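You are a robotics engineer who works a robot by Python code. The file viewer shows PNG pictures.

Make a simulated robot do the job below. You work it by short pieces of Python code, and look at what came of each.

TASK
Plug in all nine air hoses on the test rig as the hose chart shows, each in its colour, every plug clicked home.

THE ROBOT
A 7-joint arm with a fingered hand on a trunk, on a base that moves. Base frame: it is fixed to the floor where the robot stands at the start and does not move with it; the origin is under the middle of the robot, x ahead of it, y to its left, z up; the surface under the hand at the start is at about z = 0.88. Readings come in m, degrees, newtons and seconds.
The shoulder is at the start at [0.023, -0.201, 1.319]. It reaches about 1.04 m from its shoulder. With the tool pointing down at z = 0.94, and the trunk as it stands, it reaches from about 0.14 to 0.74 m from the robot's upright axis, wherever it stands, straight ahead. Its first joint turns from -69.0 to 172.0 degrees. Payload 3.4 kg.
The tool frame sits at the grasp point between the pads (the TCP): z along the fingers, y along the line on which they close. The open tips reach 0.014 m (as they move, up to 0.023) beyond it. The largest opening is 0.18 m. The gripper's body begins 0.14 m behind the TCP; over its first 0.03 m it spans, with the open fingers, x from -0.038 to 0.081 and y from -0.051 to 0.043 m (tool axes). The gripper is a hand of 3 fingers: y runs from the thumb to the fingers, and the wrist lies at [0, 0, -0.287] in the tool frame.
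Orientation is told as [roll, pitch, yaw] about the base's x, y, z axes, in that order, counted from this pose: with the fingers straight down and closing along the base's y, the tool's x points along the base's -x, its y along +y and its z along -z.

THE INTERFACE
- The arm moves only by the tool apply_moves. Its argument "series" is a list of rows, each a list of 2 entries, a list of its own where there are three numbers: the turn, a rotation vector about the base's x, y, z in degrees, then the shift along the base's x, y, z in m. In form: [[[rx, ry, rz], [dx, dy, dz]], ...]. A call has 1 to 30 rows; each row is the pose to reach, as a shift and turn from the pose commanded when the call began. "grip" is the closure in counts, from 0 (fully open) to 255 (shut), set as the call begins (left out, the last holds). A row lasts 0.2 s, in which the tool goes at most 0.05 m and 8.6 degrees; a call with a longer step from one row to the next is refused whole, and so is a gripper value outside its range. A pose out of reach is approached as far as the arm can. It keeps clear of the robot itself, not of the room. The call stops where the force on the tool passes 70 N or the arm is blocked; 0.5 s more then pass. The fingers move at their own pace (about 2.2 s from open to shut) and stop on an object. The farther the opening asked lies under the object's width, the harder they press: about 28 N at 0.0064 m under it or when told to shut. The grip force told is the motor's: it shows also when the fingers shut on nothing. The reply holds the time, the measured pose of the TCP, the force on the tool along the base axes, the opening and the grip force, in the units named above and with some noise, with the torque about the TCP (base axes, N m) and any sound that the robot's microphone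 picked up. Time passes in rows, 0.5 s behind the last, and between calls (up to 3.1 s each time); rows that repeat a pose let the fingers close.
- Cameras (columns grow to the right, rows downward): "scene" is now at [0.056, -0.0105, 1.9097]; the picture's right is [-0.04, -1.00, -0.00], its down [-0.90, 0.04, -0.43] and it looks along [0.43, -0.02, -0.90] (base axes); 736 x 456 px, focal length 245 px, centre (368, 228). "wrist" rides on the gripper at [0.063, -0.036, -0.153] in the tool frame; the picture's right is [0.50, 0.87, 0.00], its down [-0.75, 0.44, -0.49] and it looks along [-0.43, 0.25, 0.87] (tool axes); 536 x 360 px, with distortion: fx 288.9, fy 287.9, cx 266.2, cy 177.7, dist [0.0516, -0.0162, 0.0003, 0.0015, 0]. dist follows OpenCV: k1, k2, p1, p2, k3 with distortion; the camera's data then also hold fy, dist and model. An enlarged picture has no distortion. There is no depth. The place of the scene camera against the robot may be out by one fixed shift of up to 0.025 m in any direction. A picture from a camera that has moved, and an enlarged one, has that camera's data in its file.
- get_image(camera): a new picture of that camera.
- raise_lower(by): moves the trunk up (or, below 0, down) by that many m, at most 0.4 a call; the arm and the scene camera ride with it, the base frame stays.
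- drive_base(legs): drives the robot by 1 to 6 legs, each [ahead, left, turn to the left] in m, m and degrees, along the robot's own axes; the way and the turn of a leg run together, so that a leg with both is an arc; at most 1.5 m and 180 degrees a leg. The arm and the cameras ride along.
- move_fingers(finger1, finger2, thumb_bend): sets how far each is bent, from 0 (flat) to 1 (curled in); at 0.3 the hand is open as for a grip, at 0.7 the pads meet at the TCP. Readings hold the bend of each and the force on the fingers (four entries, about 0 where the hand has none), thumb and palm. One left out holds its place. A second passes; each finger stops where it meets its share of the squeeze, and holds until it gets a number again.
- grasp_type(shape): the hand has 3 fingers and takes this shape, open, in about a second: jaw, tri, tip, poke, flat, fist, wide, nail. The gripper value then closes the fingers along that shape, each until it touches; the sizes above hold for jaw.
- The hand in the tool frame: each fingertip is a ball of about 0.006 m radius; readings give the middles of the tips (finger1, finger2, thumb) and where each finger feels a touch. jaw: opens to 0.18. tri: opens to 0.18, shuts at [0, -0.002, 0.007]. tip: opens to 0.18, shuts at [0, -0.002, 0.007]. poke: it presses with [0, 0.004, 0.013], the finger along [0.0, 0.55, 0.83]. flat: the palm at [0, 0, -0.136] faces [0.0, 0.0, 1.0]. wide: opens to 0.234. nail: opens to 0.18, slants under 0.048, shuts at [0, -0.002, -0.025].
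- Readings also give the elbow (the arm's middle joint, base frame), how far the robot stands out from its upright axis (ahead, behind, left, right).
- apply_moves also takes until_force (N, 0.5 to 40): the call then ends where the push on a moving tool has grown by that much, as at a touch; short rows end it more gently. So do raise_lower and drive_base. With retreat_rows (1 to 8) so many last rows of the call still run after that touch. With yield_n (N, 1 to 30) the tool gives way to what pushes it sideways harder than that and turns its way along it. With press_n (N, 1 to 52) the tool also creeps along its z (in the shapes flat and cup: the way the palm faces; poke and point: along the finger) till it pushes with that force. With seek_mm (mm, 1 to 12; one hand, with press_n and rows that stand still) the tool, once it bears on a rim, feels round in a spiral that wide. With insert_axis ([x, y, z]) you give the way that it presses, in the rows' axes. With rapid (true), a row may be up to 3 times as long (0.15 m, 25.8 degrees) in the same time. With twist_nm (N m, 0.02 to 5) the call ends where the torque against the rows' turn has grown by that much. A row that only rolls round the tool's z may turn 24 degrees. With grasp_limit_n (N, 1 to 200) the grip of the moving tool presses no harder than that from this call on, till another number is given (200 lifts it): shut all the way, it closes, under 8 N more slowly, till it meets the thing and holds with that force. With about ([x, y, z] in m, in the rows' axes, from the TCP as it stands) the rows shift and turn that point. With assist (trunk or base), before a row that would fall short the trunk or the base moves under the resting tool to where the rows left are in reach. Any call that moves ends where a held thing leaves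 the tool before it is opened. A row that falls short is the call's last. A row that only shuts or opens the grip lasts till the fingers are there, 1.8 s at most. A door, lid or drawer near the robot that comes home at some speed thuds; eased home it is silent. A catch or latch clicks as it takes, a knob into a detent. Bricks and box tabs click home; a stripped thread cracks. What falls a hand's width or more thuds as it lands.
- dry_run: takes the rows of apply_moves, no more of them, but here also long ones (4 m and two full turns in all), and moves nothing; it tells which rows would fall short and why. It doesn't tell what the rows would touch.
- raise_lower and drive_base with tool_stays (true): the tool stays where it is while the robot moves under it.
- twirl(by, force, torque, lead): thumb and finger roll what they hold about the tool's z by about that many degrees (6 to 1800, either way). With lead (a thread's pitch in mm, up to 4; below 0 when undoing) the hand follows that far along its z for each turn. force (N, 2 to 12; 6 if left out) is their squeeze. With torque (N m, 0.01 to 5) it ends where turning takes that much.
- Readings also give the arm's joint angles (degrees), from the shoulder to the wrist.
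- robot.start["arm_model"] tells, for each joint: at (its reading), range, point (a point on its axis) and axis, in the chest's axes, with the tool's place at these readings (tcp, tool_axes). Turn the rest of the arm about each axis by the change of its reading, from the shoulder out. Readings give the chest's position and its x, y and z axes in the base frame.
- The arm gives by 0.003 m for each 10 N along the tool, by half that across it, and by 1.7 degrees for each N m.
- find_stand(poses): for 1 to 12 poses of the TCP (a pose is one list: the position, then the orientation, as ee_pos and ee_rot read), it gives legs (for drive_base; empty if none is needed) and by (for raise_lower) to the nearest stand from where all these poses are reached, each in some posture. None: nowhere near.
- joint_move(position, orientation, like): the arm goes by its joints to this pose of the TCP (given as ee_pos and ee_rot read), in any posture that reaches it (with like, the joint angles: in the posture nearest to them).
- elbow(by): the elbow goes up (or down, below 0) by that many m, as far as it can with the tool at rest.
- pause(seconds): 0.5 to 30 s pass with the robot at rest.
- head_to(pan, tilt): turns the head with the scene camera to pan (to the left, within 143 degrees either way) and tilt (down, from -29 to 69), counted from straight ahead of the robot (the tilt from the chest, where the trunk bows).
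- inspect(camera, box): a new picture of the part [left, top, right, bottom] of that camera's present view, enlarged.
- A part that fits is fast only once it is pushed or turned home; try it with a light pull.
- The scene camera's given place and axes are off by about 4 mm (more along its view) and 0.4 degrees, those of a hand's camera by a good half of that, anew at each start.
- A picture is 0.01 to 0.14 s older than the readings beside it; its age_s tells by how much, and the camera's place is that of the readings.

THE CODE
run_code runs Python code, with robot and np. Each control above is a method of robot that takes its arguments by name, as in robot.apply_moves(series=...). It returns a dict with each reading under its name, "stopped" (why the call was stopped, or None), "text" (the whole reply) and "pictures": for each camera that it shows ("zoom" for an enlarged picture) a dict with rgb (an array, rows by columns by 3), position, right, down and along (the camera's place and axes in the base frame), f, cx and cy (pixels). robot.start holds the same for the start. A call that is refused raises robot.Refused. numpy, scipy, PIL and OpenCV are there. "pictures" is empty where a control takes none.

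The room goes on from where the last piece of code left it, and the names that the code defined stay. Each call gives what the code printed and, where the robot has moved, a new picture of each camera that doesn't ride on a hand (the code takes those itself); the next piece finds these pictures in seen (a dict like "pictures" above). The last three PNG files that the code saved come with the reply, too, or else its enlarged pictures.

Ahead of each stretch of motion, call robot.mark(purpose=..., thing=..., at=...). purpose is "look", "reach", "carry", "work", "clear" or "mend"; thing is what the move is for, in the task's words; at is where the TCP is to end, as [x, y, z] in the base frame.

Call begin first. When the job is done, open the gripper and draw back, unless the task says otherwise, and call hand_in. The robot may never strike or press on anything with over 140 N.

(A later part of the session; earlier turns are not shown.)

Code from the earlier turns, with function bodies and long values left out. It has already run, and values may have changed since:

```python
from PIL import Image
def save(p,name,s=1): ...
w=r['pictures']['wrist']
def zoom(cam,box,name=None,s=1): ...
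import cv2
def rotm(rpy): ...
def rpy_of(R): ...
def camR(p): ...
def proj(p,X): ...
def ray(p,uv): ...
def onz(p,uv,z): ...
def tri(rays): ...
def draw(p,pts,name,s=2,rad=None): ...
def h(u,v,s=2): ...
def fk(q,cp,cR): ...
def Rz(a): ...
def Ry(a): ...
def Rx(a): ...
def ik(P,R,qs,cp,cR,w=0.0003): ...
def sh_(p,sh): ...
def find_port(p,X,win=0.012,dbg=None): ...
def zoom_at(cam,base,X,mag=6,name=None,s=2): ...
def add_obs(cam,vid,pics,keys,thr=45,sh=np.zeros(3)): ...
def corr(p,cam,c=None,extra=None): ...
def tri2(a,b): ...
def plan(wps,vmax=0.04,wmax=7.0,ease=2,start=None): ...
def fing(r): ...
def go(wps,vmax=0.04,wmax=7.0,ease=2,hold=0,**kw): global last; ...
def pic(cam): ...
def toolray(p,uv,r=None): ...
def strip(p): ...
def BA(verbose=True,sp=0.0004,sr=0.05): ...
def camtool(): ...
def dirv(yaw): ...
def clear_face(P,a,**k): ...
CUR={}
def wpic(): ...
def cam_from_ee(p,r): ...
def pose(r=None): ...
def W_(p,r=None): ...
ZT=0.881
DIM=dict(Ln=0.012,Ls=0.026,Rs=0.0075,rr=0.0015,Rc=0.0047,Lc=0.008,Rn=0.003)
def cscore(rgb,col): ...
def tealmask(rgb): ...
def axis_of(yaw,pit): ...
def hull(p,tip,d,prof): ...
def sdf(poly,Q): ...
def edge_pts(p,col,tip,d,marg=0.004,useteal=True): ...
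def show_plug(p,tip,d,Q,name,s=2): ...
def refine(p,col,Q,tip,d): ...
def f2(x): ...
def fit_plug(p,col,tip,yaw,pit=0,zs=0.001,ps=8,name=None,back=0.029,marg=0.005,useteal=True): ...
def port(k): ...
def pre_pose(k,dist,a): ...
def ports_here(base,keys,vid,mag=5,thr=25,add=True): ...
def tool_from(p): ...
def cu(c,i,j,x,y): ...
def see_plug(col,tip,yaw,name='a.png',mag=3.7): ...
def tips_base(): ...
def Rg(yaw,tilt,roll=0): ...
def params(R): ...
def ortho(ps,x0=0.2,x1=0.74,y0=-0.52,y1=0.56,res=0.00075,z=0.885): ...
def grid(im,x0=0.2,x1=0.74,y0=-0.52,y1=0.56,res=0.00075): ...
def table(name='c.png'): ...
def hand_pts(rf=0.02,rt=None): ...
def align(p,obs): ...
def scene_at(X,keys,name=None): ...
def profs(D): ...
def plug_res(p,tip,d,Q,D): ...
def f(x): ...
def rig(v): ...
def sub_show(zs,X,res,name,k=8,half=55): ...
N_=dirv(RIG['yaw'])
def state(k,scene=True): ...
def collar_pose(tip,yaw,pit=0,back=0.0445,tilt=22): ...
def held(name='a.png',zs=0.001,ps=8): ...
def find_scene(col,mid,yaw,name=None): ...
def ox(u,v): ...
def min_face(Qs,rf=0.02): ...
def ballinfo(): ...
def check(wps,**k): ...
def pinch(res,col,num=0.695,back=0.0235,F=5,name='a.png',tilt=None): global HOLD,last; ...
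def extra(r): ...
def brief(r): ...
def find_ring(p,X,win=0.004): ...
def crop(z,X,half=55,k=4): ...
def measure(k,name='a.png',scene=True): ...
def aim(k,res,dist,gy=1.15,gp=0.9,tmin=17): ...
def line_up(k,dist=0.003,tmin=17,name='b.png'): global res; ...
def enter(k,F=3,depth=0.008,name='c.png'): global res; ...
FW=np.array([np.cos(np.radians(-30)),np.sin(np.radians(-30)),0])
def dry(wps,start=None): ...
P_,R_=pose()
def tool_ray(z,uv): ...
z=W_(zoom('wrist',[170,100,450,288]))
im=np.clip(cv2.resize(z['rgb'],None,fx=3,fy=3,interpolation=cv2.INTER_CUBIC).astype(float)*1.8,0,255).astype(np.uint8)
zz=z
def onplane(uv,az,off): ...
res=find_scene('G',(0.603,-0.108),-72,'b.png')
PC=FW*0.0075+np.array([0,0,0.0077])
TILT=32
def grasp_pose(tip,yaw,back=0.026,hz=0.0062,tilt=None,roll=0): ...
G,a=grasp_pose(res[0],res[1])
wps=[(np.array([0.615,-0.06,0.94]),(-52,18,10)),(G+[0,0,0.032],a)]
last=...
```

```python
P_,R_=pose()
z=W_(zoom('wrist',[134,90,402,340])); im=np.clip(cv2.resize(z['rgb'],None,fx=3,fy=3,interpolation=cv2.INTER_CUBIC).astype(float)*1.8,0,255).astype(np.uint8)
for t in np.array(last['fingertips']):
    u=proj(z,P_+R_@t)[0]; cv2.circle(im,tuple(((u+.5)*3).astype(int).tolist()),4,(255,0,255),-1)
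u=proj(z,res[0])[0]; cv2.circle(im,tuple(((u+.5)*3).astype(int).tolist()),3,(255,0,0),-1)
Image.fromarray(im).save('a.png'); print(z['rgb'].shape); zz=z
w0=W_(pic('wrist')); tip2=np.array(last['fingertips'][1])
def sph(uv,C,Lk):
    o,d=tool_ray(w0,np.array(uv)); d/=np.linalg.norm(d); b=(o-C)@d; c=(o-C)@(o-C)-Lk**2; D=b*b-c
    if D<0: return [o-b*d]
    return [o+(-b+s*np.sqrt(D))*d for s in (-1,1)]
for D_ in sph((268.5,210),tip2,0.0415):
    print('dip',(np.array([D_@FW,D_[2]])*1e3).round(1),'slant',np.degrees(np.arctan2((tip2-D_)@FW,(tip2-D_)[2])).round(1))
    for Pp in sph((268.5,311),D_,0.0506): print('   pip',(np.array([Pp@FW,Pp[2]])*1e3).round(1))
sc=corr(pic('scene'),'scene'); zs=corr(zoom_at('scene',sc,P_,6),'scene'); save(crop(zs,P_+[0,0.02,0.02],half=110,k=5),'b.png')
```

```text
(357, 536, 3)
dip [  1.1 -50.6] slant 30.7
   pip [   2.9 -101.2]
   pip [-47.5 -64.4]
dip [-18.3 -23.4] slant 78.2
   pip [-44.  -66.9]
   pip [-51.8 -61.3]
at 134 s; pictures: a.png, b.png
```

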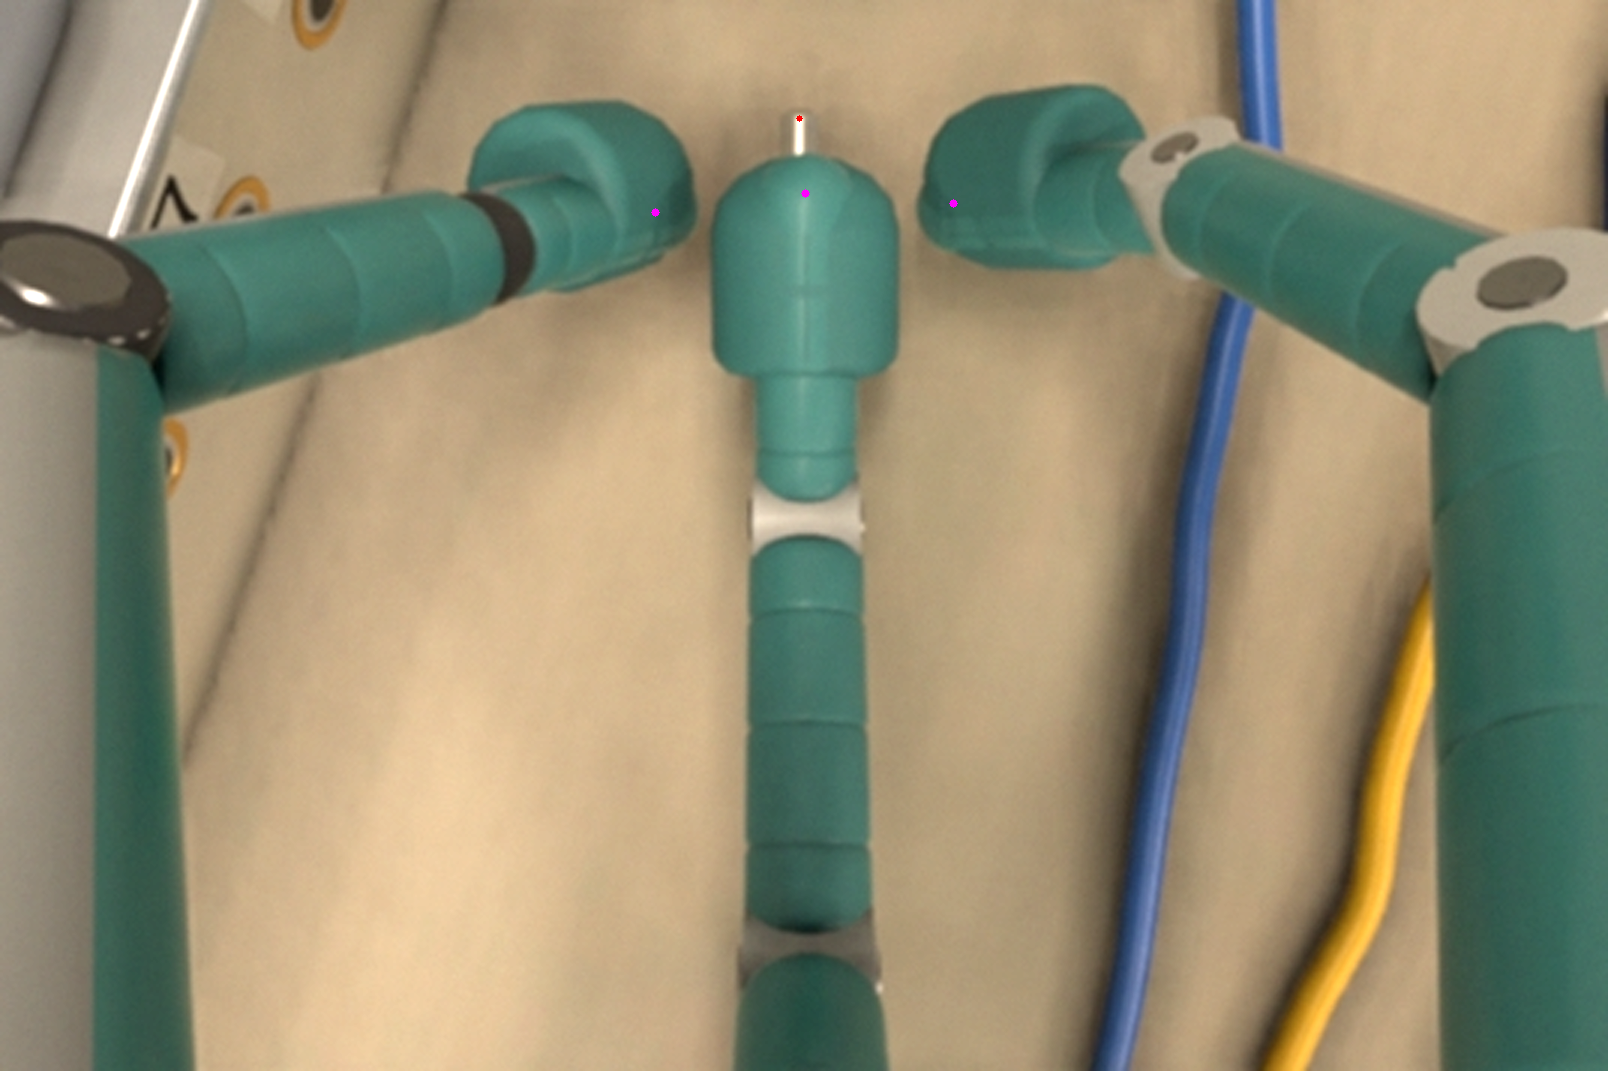

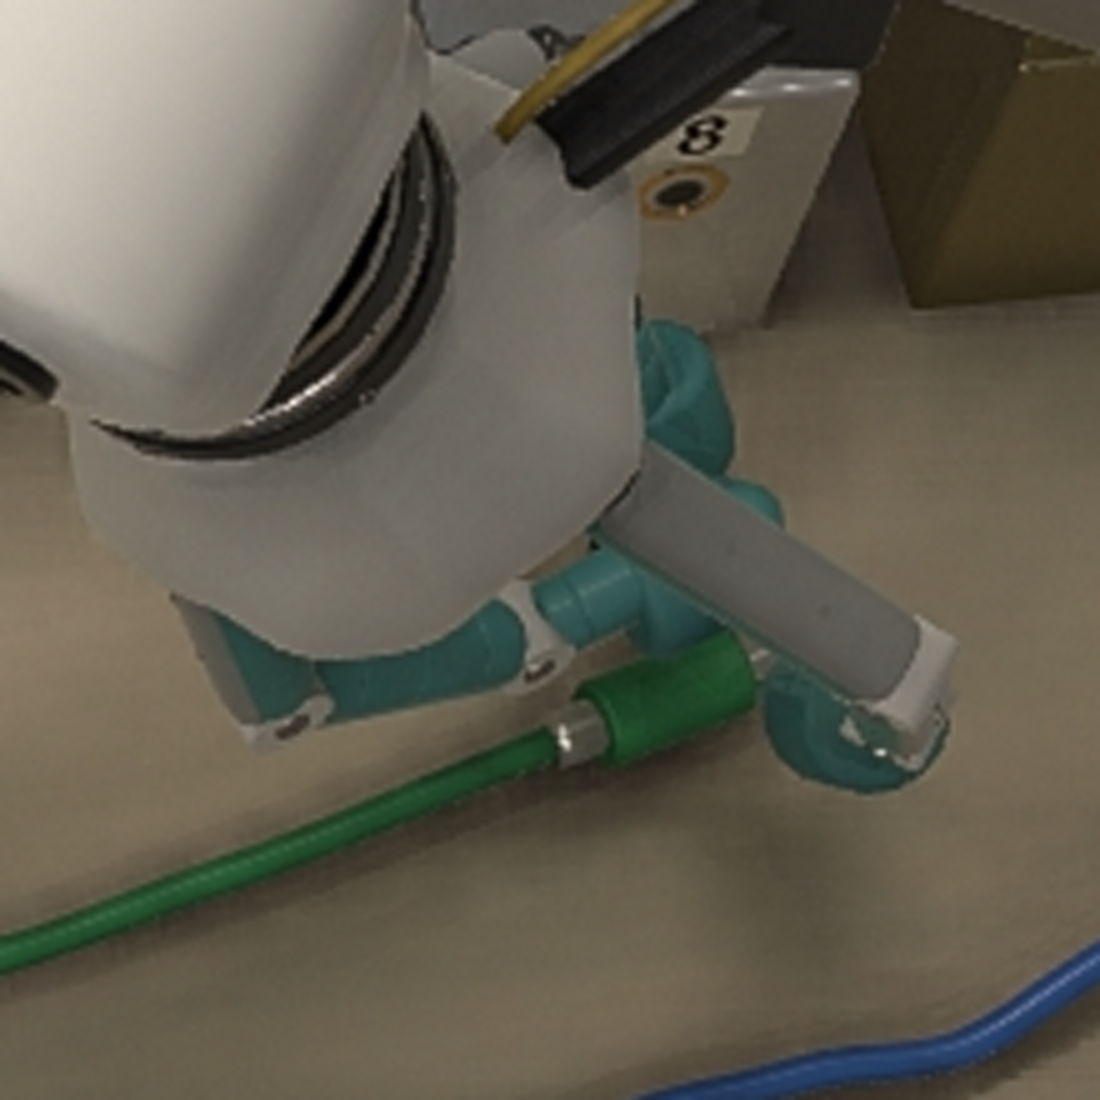

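```python
TILT=21.5; ROOF=0.777
PC=FW*0.0075+np.array([0,0,0.0070])
def gtips():
    "tips in the grip frame (forward, left, up from the nominal pinch centre), mm"
    T=(np.array(last['fingertips'])-PC)@Rg(0,TILT,0).T; return (T*1e3).round(1)
def gf(): print('  bend',last['bend'],'ff',last['finger forces'][:3],'f1,f2,th',gtips().tolist(),'|',[l for l in last['text'].split('\n') if l.startswith('touch')])
last=robot.move_fingers(finger1=0.64,finger2=ROOF,thumb_bend=0.64); gf()
G,a=grasp_pose(res[0],res[1],back=0.028)
robot.mark(purpose='reach',thing='green plug',at=G.tolist())
r=go([(G+[0,0,0.013],a)],vmax=0.012,wmax=5,ease=1,hold=1); gf()
def look(name='a.png',X=None,mag=4.5,marks=()):
    P_,R_=pose(); X=P_+R_@(PC+Rg(0,TILT,0).T@np.array([0.012,0,0.003])) if X is None else X
    z=W_(zoom_at('wrist',W_(w),X,mag)); CUR['z']=z
    im=np.clip(cv2.resize(z['rgb'],None,fx=2,fy=2,interpolation=cv2.INTER_CUBIC).astype(float)*1.5,0,255).astype(np.uint8)
    for t,d in marks:
        for pr in profs(DIM): cv2.polylines(im,[(((hull(z,t,d,pr)+.5)*2-.5)*8).round().astype(np.int32)],True,(255,0,255),1,cv2.LINE_AA,3)
    Image.fromarray(im).save(name); return z
z=look(marks=[(res[0],dirv(res[1]))])
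```

```text
bend [0.64, 0.77, 0.64] ff [0.0, 0.0, 0.0] f1,f2,th [[2.3, -17.3, 0.9], [1.4, -0.2, 14.0], [2.4, 17.5, 0.6]] | []
t 135.9 pos [ 0.5952 -0.0902  0.9042] ytr [-68.1  22.   -0.1] F [0.6, 0.7, -0.3] stop  q [96, 38, -121, 76, -101, 71, 51] elb [0.31, -0.19, 1.34]
  bend [0.64, 0.77, 0.64] ff [0.1, 0.0, 0.0] f1,f2,th [[2.3, -17.3, 0.9], [1.4, -0.2, 14.0], [2.4, 17.5, 0.6]] | []
at 136 s; pictures: scene, a.png
```

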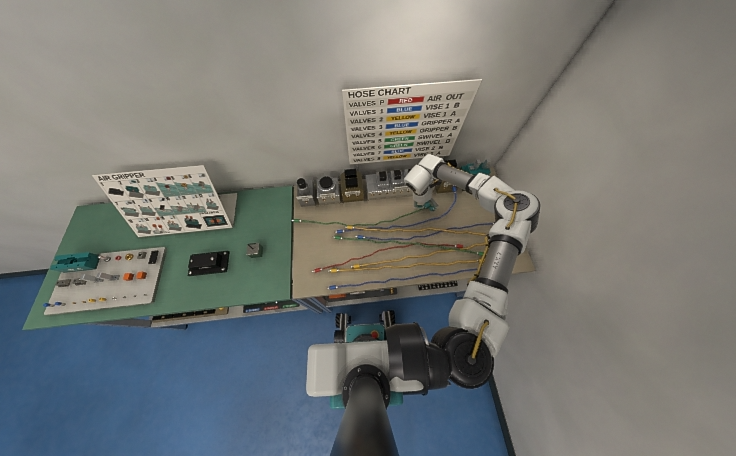

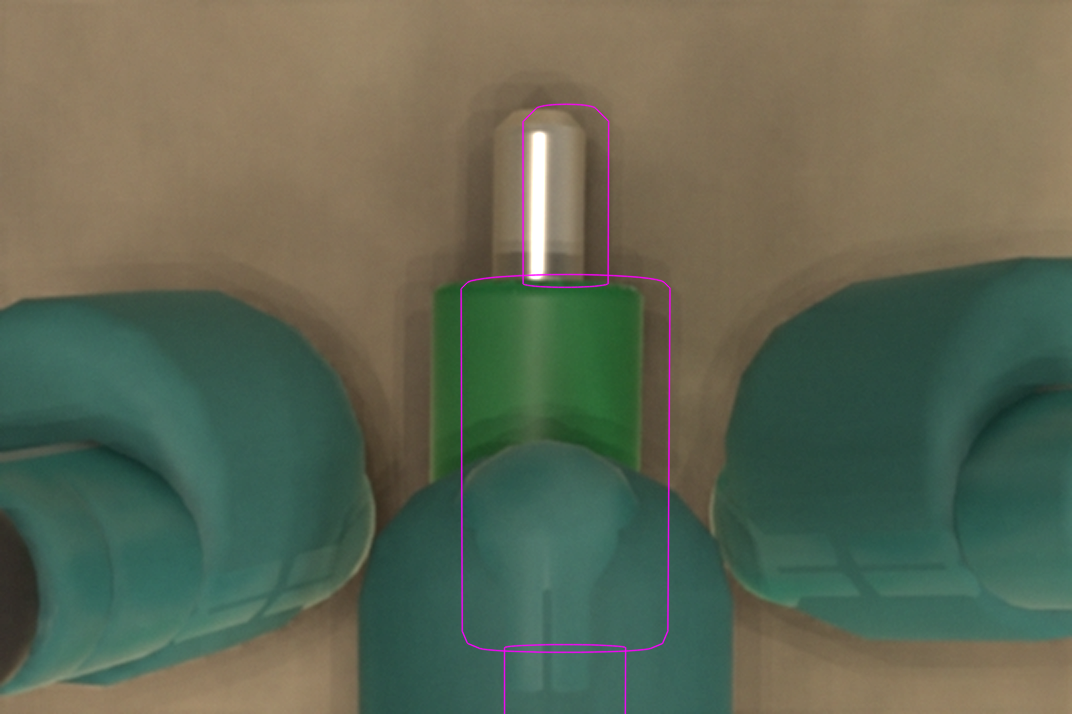

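```python
ROOF=0.785
res=see_plug('G',res[0],res[1],name='b.png',mag=4.5)
last=robot.move_fingers(finger2=ROOF); gf()
G,a=grasp_pose(res[0],res[1],back=0.028); print(G,pose()[0])
r=go([(G+[0,0,0.006],a),(G+[0,0,-0.005],a)],vmax=0.0035,ease=0,until_force=5); gf(); print('  tip heights',((tips_base()[:,2]-ZT)*1e3).round(1))
last=robot.move_fingers(finger1=0.68,thumb_bend=0.68); gf()
last=robot.move_fingers(finger1=0.695,thumb_bend=0.69); gf(); print('  tip heights',((tips_base()[:,2]-ZT)*1e3).round(1)); print(last['force'])
z=look(marks=[(res[0],dirv(res[1]))])
```

```text
plug tip [ 0.6097 -0.1267  0.8885] yaw,pitch [-69.1  -0.7] sd [0.1 0.1 0.4 0.2 0.5] n 203 err 0.18
  bend [0.64, 0.78, 0.64] ff [0.0, 0.1, 0.0] f1,f2,th [[2.3, -17.3, 0.9], [2.4, 0.2, 18.8], [2.4, 17.5, 0.6]] | []
[ 0.59628785 -0.09160546  0.89096416] [ 0.5952 -0.0902  0.9039]
t 138.7 pos [ 0.5947 -0.0927  0.8926] ytr [-69.1  21.3  -0.1] F [-0.7, -0.2, 5.6] stop stopped in row 6: the force on the tool changed by as much a q [94, 37, -120, 74, -101, 70, 51] elb [0.31, -0.18, 1.33]
  bend [0.64, 0.78, 0.65] ff [4.5, 0.1, 0.0] f1,f2,th [[3.1, -17.8, -0.3], [2.4, 0.2, 18.8], [2.4, 17.3, 0.3]] | ['touch: [[0.0154, 0.0134, 0.0159], -, -]']
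  tip heights [ 7.5 26.6  8.1]
  bend [0.66, 0.78, 0.67] ff [11.8, 0.1, 0.1] f1,f2,th [[-2.7, -14.3, -1.7], [2.4, 0.2, 18.8], [-1.6, 9.5, 0.9]] | ['touch: [[0.0095, 0.01, 0.0121], -, [0.0024, -0.0069, 0.0063]]']
  bend [0.69, 0.78, 0.68] ff [7.7, 0.1, 0.1] f1,f2,th [[20.7, 8.7, 10.3], [2.4, 0.2, 18.8], [-0.5, 12.6, -1.6]] | ['touch: [[0.0187, -0.0226, 0.0049], -, [-0.0005, -0.0183, 0.0098]]']
  tip heights [18.2 26.8  6.4]
[-2.4, 0.4, 6.2]
at 143 s; pictures: scene, b.png, a.png
```

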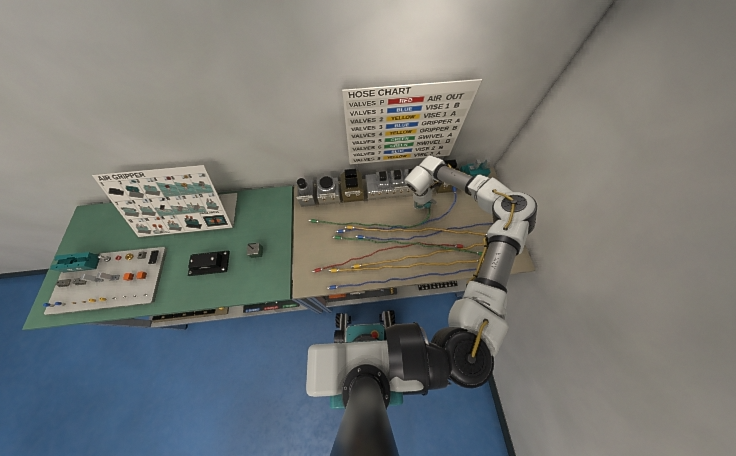

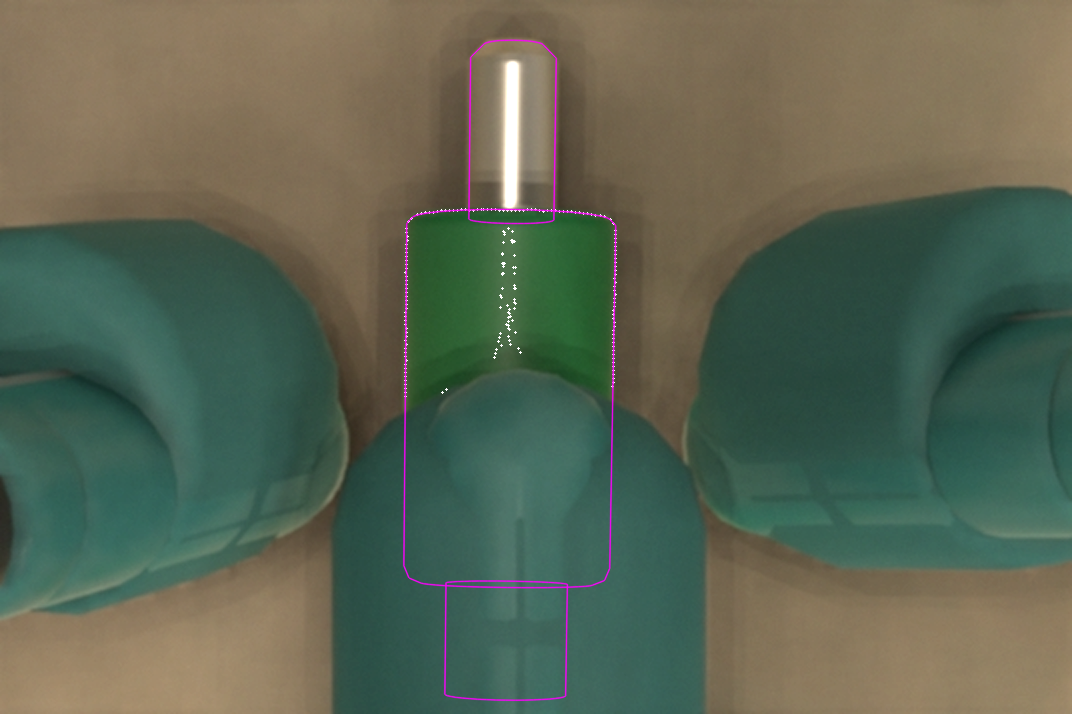

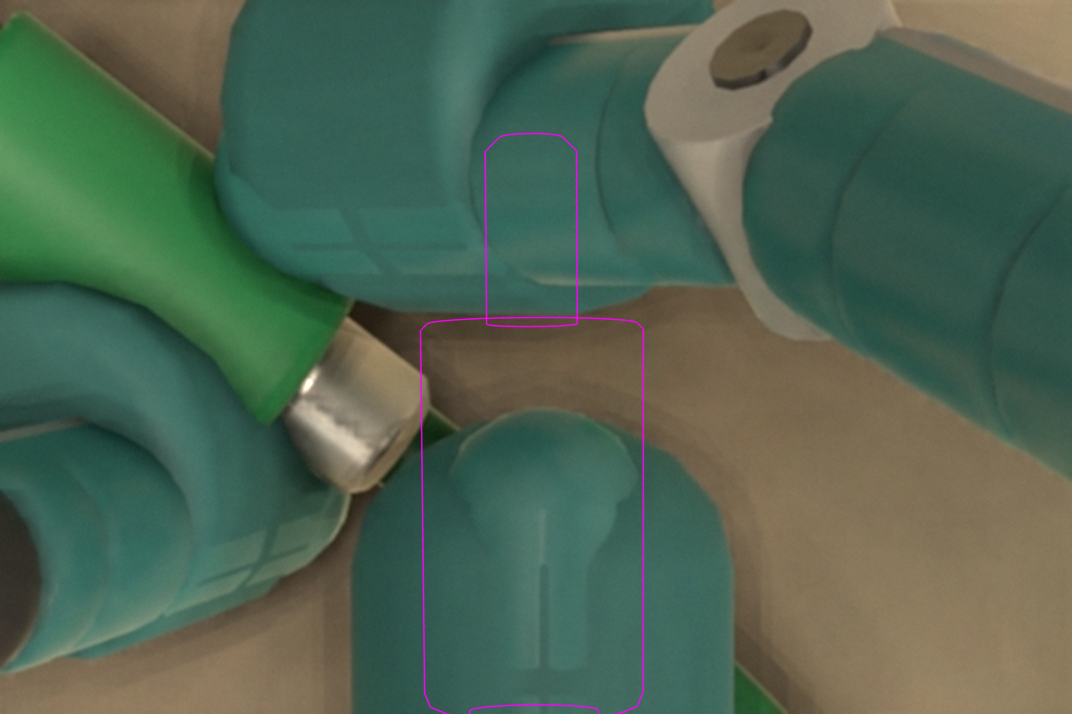

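```python
print(last['text'])
z=W_(zoom('wrist',[134,70,402,250])); im=np.clip(cv2.resize(z['rgb'],None,fx=2.5,fy=2.5,interpolation=cv2.INTER_CUBIC).astype(float)*1.6,0,255).astype(np.uint8); Image.fromarray(im).save('a.png')
P_,R_=pose(); sc=corr(pic('scene'),'scene'); zs=corr(zoom_at('scene',sc,P_,6),'scene'); save(crop(zs,P_+[0,-0.01,0.01],half=110,k=5),'b.png')
table('c.png')
```

```text
t: 141.9
ee_pos: [0.5963, -0.0932, 0.8928]
ee_rot: [-11.1, 18.2, 79.0]
force: [-2.4, 0.4, 6.2]
mean force: [-0.43, 0.69, 5.71]
ft_torque: [-0.01, -0.05, 0.0]
width: 0.0089
grasp_force: 10.3
shape: fingers
bend: [0.69, 0.78, 0.68]
finger forces: [7.7, 0.1, 0.1, 0.0, 14.1, 0.0]
fingertips: [[0.0221, -0.0228, 0.005], [0.0143, -0.0085, -0.0096], [-0.0007, -0.0142, 0.0083]]
touch: [[0.0187, -0.0226, 0.0049], -, [-0.0005, -0.0183, 0.0098]]
joint angles: [94.3, 37.5, -120.3, 73.8, -100.7, 70.2, 50.8]
elbow: [0.3123, -0.1841, 1.3318]
trunk travel left (down, up): [-0.434, 0.108]
robot x, y, heading: [-0.0349, 0.2267, -0.1]
stands out: [0.69, 0.273, 0.25, 0.502]
chest position: [-0.0296, 0.2233, 1.3291]
chest axes: [[1.0, -0.0015, -0.0094], [0.0016, 1.0, 0.0038], [0.0094, -0.0038, 0.9999]]
head pan, tilt: [-2.5, 64.5]
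at 144 s; pictures: a.png, b.png, c.png
```

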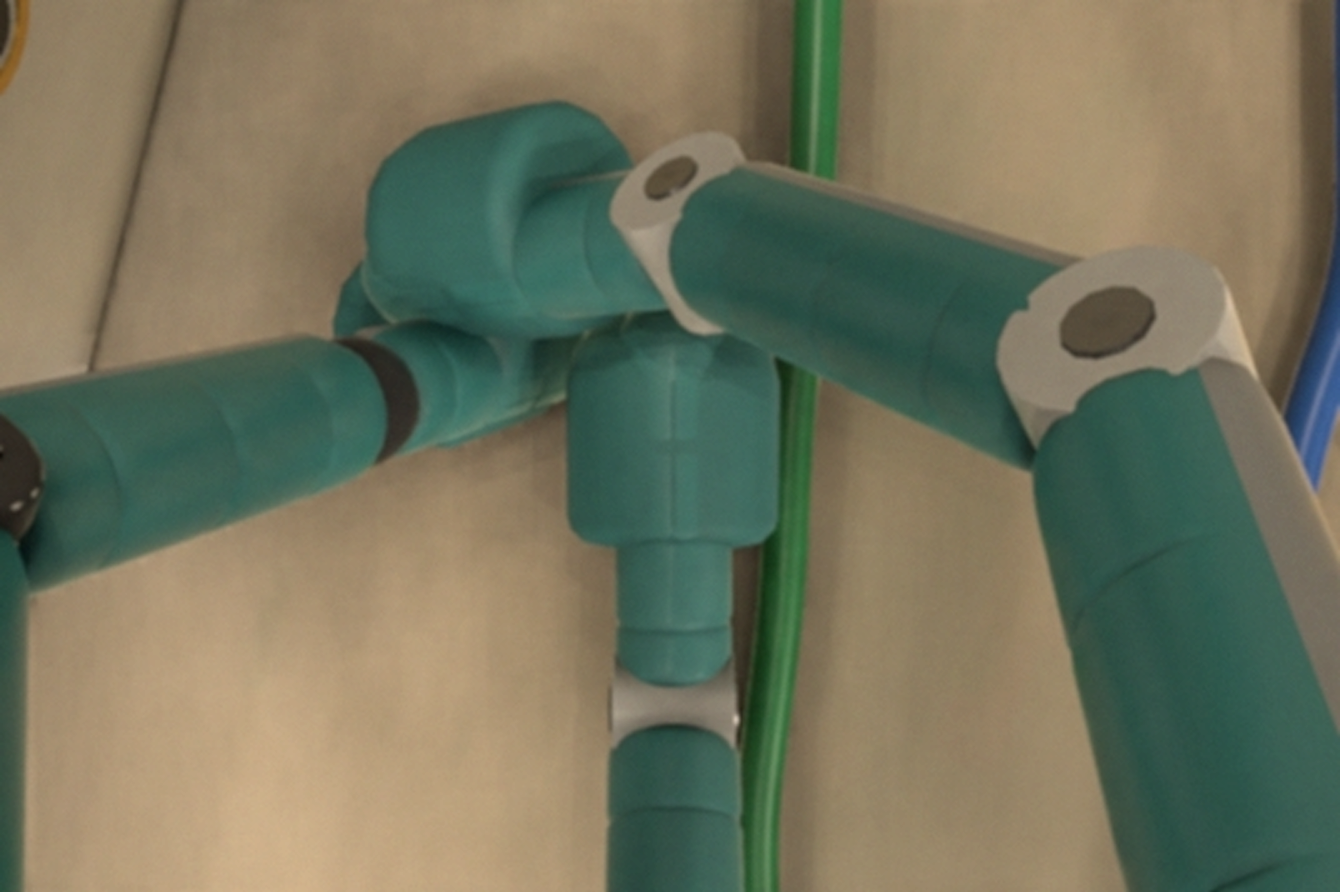

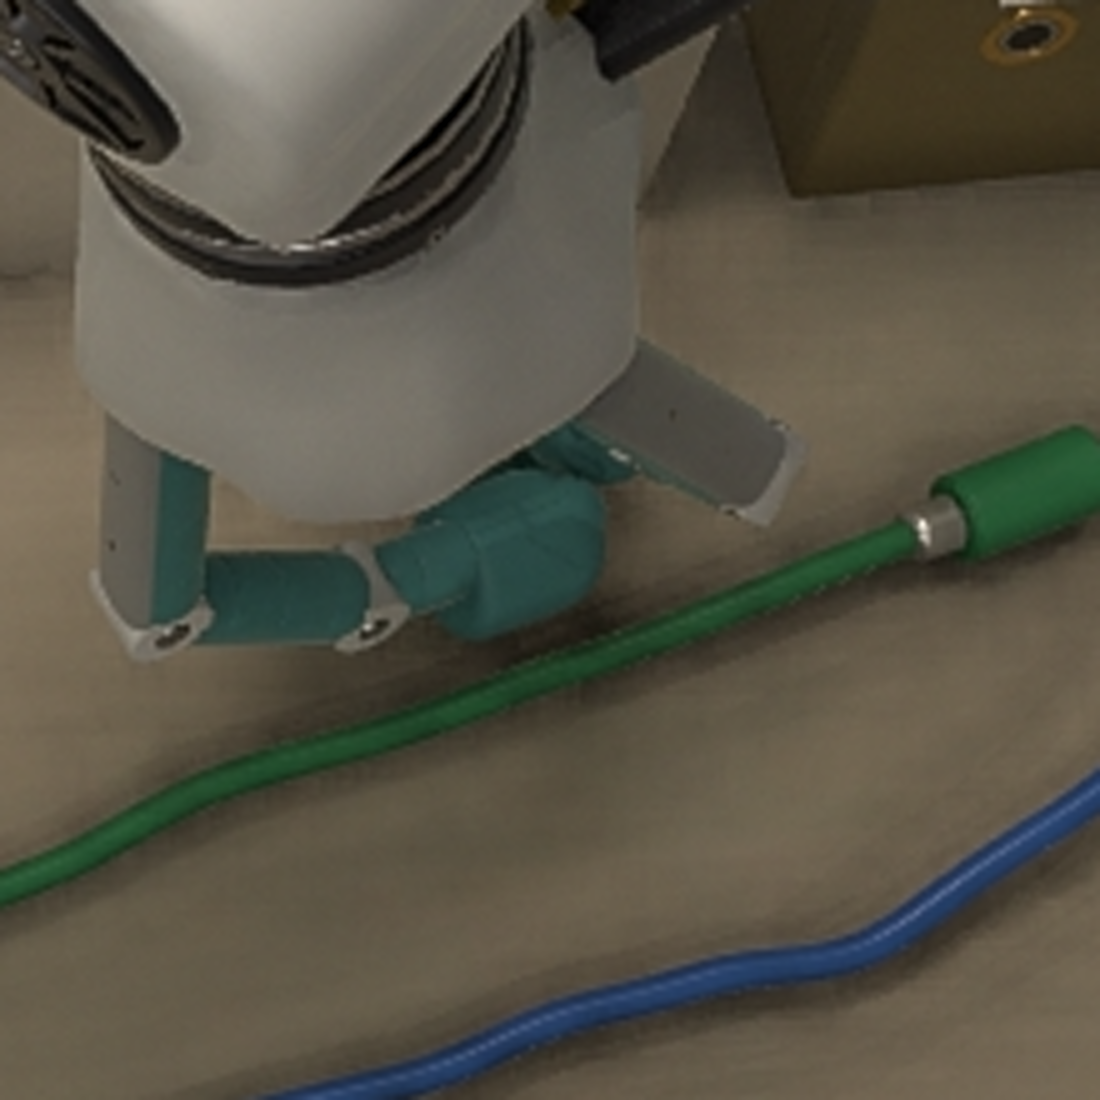

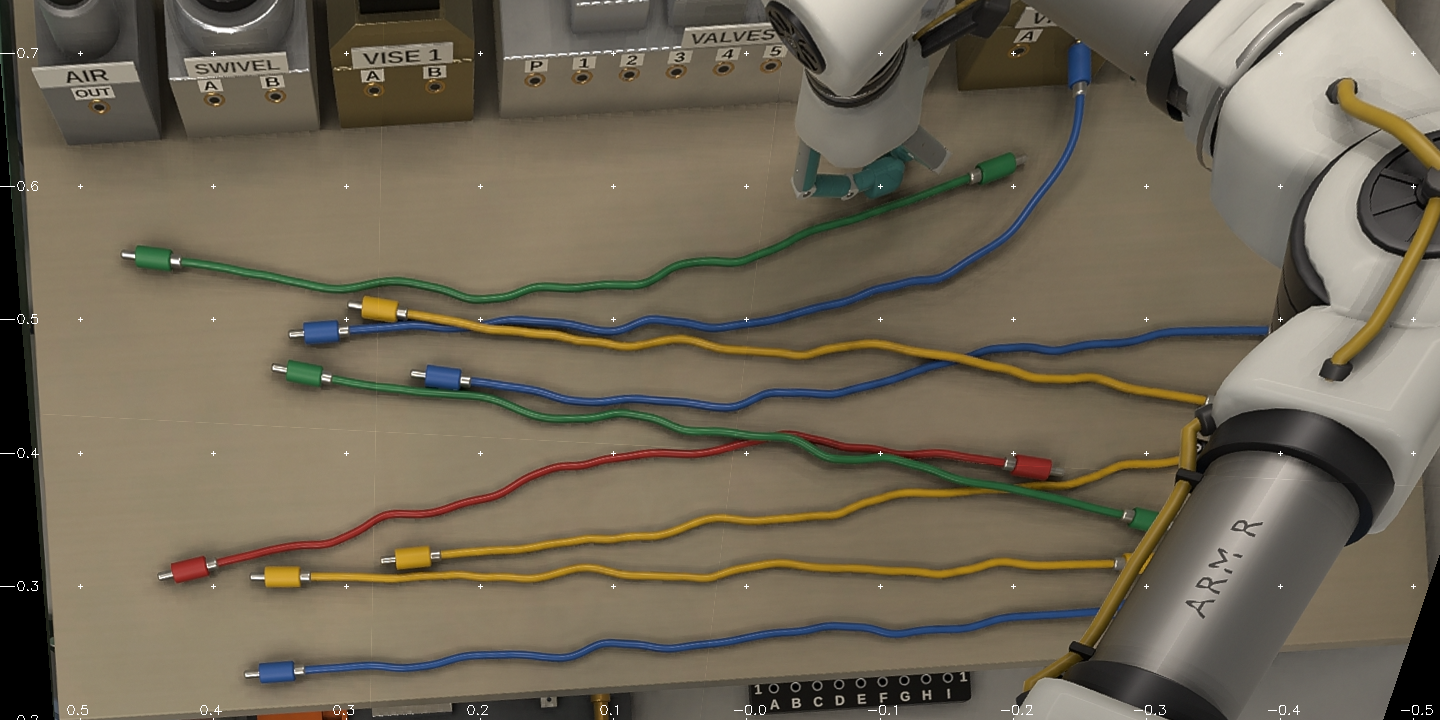

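```python
def gf(): print('  t',last['t'],'bend',last['bend'],'ff f1,f2,th',[last['finger forces'][i] for i in (0,1,4)],'gf',last['grasp_force'],'grip-frame',gtips().tolist(),'tool',(np.array(last['fingertips'])*1e3).round(1).tolist(),'|',[l for l in last['text'].split('\n') if l.startswith('touch')])
last=robot.pause(seconds=0.5); gf(); print(last['text'])
res=find_scene('G',(0.615,-0.187),-68,'b.png')
```

```text
t 144.3 bend [0.75, 0.78, 0.73] ff f1,f2,th [0.1, 0.0, 7.2] gf 3.5 grip-frame [[8.9, 25.8, 14.4], [2.6, -3.3, 19.0], [-9.1, -2.5, -0.6]] tool [[5.3, -32.9, -3.1], [16.2, -5.6, -9.7], [0.2, 2.8, 4.2]] | ['touch: [-, -, [-0.0019, -0.0013, 0.0053]]']
t: 144.3
ee_pos: [0.5963, -0.093, 0.8916]
ee_rot: [-11.0, 18.2, 79.1]
force: [-1.0, 0.7, 4.7]
mean force: [0.11, -0.13, 3.58]
ft_torque: [-0.02, 0.0, 0.0]
width: 0.0213
grasp_force: 3.5
shape: fingers
bend: [0.75, 0.78, 0.73]
finger forces: [0.1, 0.0, 0.1, 0.0, 7.2, 0.1]
fingertips: [[0.0053, -0.0329, -0.0031], [0.0162, -0.0056, -0.0097], [0.0002, 0.0028, 0.0042]]
touch: [-, -, [-0.0019, -0.0013, 0.0053]]
joint angles: [94.2, 37.5, -120.3, 73.8, -100.7, 70.2, 50.7]
elbow: [0.3123, -0.1841, 1.3318]
trunk travel left (down, up): [-0.434, 0.108]
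robot x, y, heading: [-0.035, 0.2268, -0.1]
stands out: [0.688, 0.273, 0.25, 0.502]
chest position: [-0.0294, 0.2232, 1.3291]
chest axes: [[1.0, -0.0015, -0.0095], [0.0015, 1.0, 0.0039], [0.0095, -0.0039, 0.9999]]
head pan, tilt: [-2.5, 64.5]
plug tip [ 0.621  -0.2079  0.8883] yaw,pitch [-69.2  -0.2] sd [0.1 0.1 0.1 0.  0.2] n 272 err 1.09
at 144 s; pictures: scene, b.png
```

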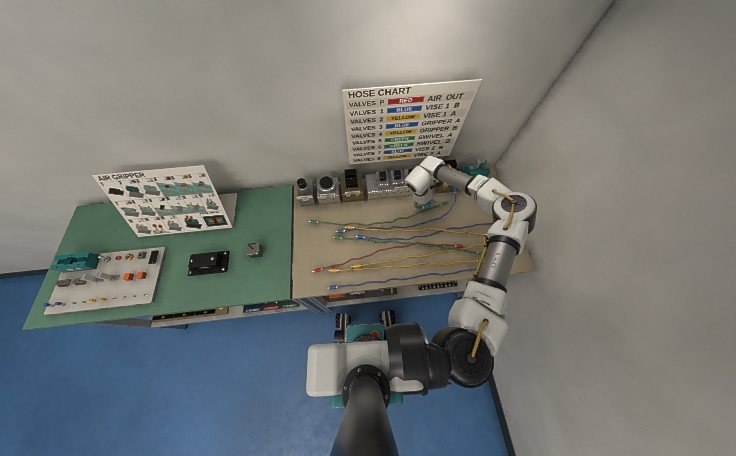

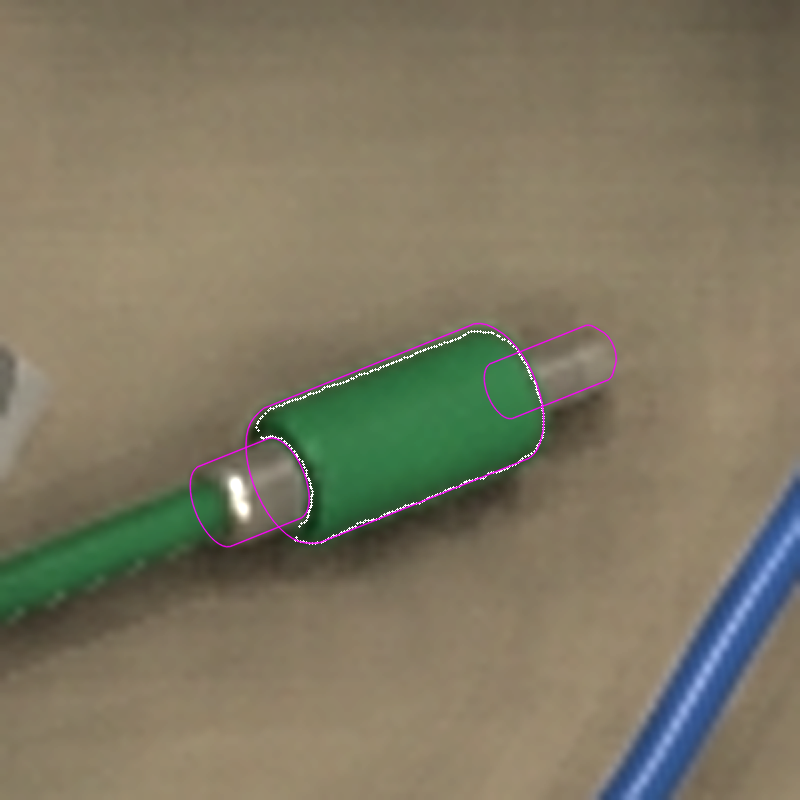

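```python
ROOF=0.779; THB=0.68
robot.mark(purpose='mend',thing='green plug squeezed out on the table',at=grasp_pose(res[0],res[1],back=0.028)[0].tolist())
last=robot.move_fingers(finger1=0.62,finger2=ROOF,thumb_bend=THB); gf()
G,a=grasp_pose(res[0],res[1],back=0.028); side=dirv(res[1]+90)
P_,R_=pose()
r=go([(P_+[0,-0.004,0.016],a),(G+side*0.005+[0,0,0.018],a)],vmax=0.025,ease=1,hold=1); gf()
res=see_plug('G',res[0],res[1],name='b.png',mag=4.0)
```

```text
t 145.8 bend [0.62, 0.77, 0.7] ff f1,f2,th [0.0, 0.1, 8.1] gf 4.0 grip-frame [[3.8, -20.6, 1.7], [-0.5, -2.1, 14.3], [-4.9, 3.4, -2.4]] tool [[20.4, 12.0, 6.8], [11.7, -4.3, -6.5], [0.1, -4.0, 7.4]] | ['touch: [-, -, [-0.0036, -0.0045, 0.0133]]']
t 147.6 pos [ 0.6109 -0.172   0.906 ] ytr [-69.3  21.5  -0.2] F [0.0, -0.5, 0.1] stop  q [95, 43, -120, 69, -100, 69, 40] elb [0.28, -0.21, 1.34]
  t 147.6 bend [0.62, 0.77, 0.68] ff f1,f2,th [0.1, 0.0, 0.0] gf 0.0 grip-frame [[3.8, -20.6, 1.7], [-0.6, -0.8, 13.7], [-2.2, 9.2, -1.0]] tool [[20.4, 12.0, 6.8], [10.8, -5.3, -6.0], [-0.2, -10.5, 7.1]] | []
plug tip [ 0.6122 -0.2098  0.8887] yaw,pitch [-67.8  -0.5] sd [0.1 0.  0.4 0.1 0.5] n 120 err 0.15
at 148 s; pictures: scene, b.png
```

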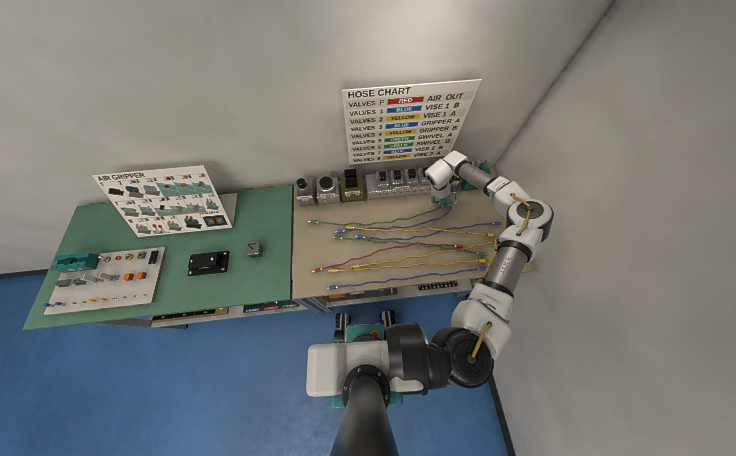

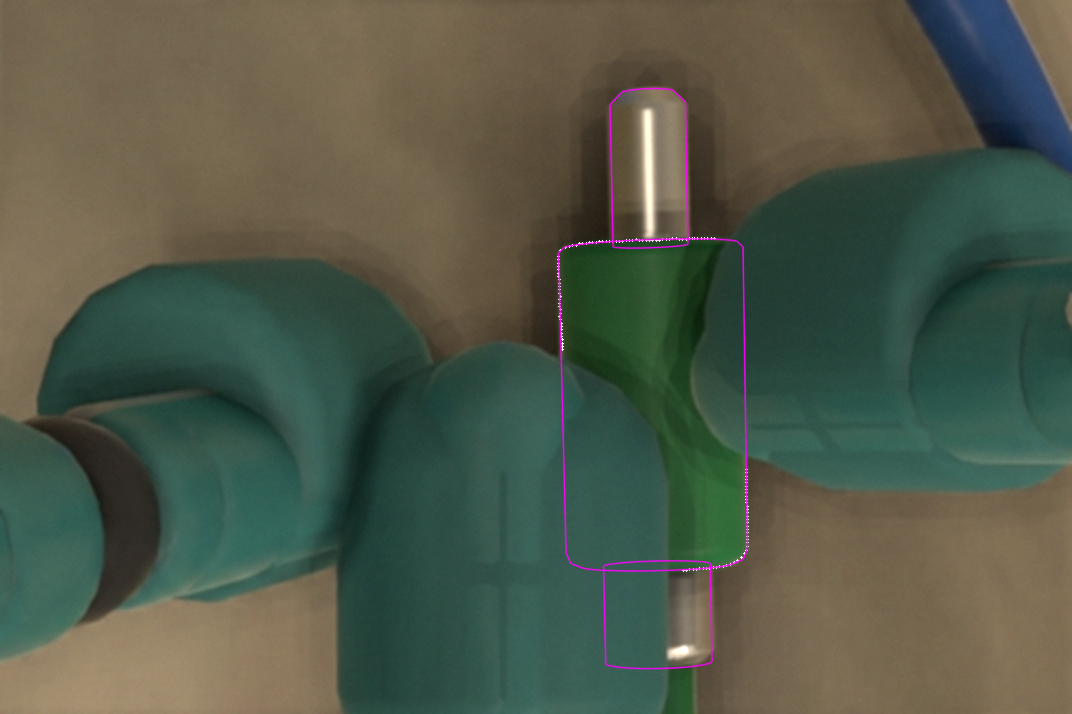

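```python
G,a=grasp_pose(res[0],res[1],back=0.027); G=G+dirv(res[1]+90)*0.0042
robot.mark(purpose='reach',thing='green plug',at=G.tolist())
r=go([(G+[0,0,0.012],a),(G+[0,0,0.006],a),(G+[0,0,-0.004],a)],vmax=0.0035,ease=0,until_force=3); gf(); print('  tip heights',((tips_base()[:,2]-ZT)*1e3).round(1))
z=look('b.png')
last=robot.move_fingers(finger1=0.69); gf(); print('  tip heights',((tips_base()[:,2]-ZT)*1e3).round(1)); print(last['force'])
z=look()
```

```text
t 149.9 pos [ 0.6031 -0.1734  0.8931] ytr [-68.1  21.5  -0.2] F [0.6, 0.0, 2.4] stop stopped in row 8: the force on the tool changed by as much a q [94, 44, -120, 70, -101, 68, 41] elb [0.29, -0.22, 1.33]
  t 149.9 bend [0.62, 0.77, 0.69] ff f1,f2,th [0.1, 0.0, 1.7] gf 0.4 grip-frame [[3.8, -20.6, 1.7], [-0.6, -0.8, 13.7], [-1.6, 9.3, -1.0]] tool [[20.4, 12.0, 6.8], [10.8, -5.3, -6.0], [0.2, -10.9, 7.3]] | ['touch: [-, -, [-0.0032, -0.0124, 0.0147]]']
  tip heights [10.1 22.1  7.3]
  t 151.3 bend [0.69, 0.77, 0.68] ff f1,f2,th [17.3, 0.1, 12.5] gf 15.0 grip-frame [[-6.6, -11.1, -2.9], [-0.6, -0.8, 13.7], [-0.6, 11.1, -1.0]] tool [[5.8, 9.5, 7.3], [10.8, -5.3, -6.0], [0.2, -12.9, 7.7]] | ['touch: [[0.0051, 0.0069, 0.0104], -, [0.0002, -0.0094, 0.0078]]']
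  tip heights [ 6.6 23.2  8.4]
[0.2, -1.8, 4.9]
at 152 s; pictures: scene, b.png, a.png
```

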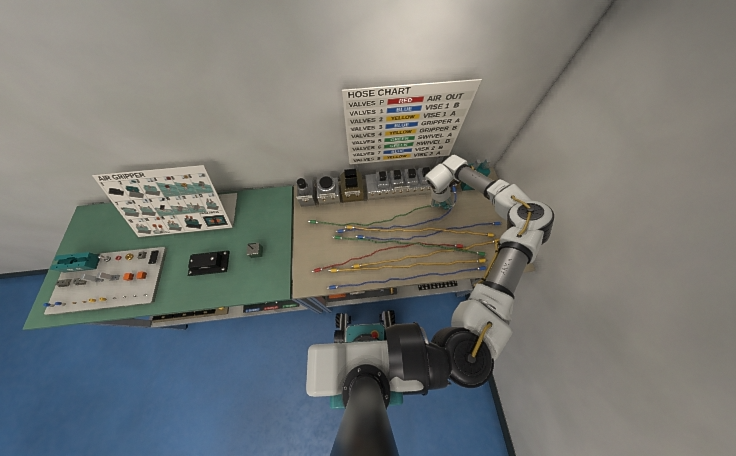

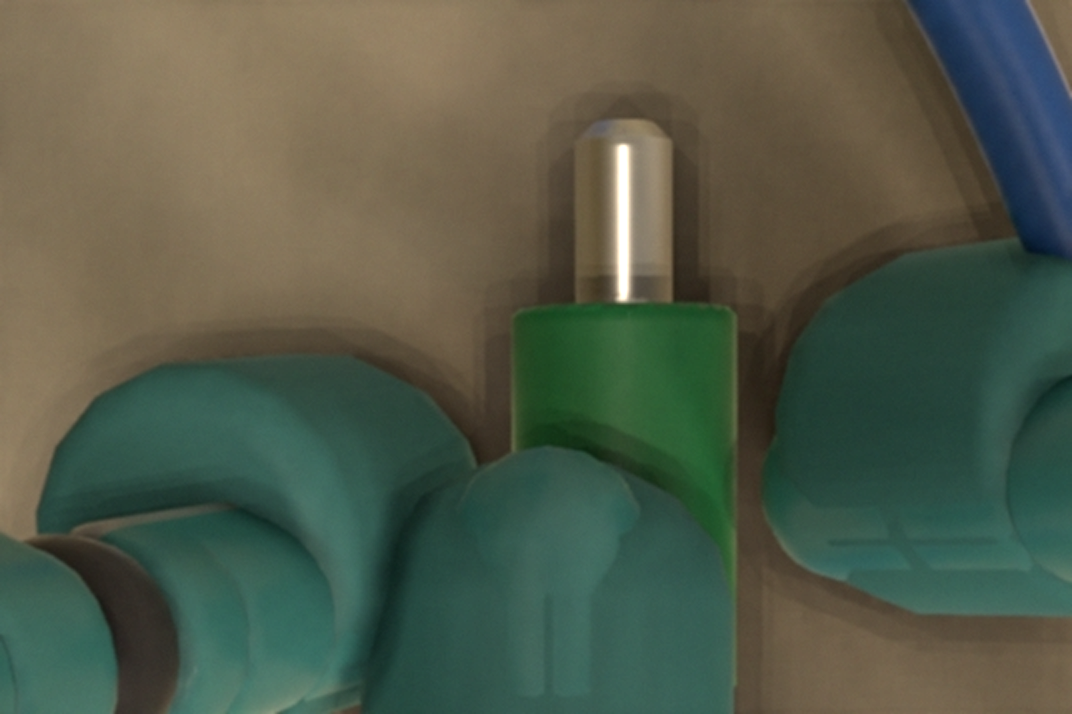

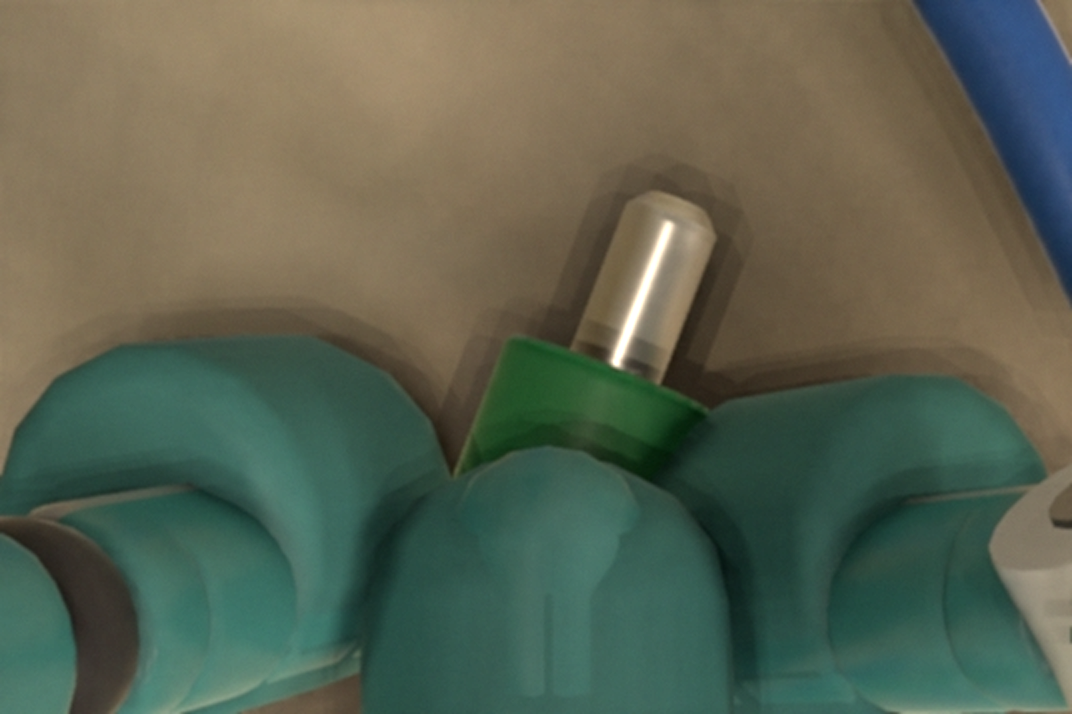

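```python
robot.mark(purpose='carry',thing='green plug to VALVES 6',at=(port('6')-N_*0.03).tolist())
P_,R_=pose(); a=tuple(params(R_))
r=go([(P_+[-0.003,0.006,0.015],a)],vmax=0.008,ease=1,hold=1); gf()
z=look('a.png')
P_,R_=pose(); sc=corr(pic('scene'),'scene'); zs=corr(zoom_at('scene',sc,P_,6),'scene'); save(crop(zs,P_+[0,-0.01,0.0],half=70,k=6),'b.png')
```

```text
t 152.8 pos [ 0.5989 -0.1677  0.9055] ytr [-68.1  21.5  -0.2] F [0.1, 0.0, -1.0] stop  q [95, 45, -120, 73, -102, 69, 42] elb [0.28, -0.22, 1.34]
  t 152.8 bend [0.67, 0.77, 0.67] ff f1,f2,th [14.2, 0.0, 14.3] gf 14.1 grip-frame [[0.9, -10.9, -1.7], [-0.6, -0.8, 13.7], [-1.2, 10.4, -0.5]] tool [[12.2, 5.6, 8.9], [10.8, -5.3, -6.0], [0.2, -12.1, 7.0]] | ['touch: [[0.0114, 0.0022, 0.0094], -, [0.0015, -0.0088, 0.0068]]']
at 153 s; pictures: scene, a.png, b.png
```

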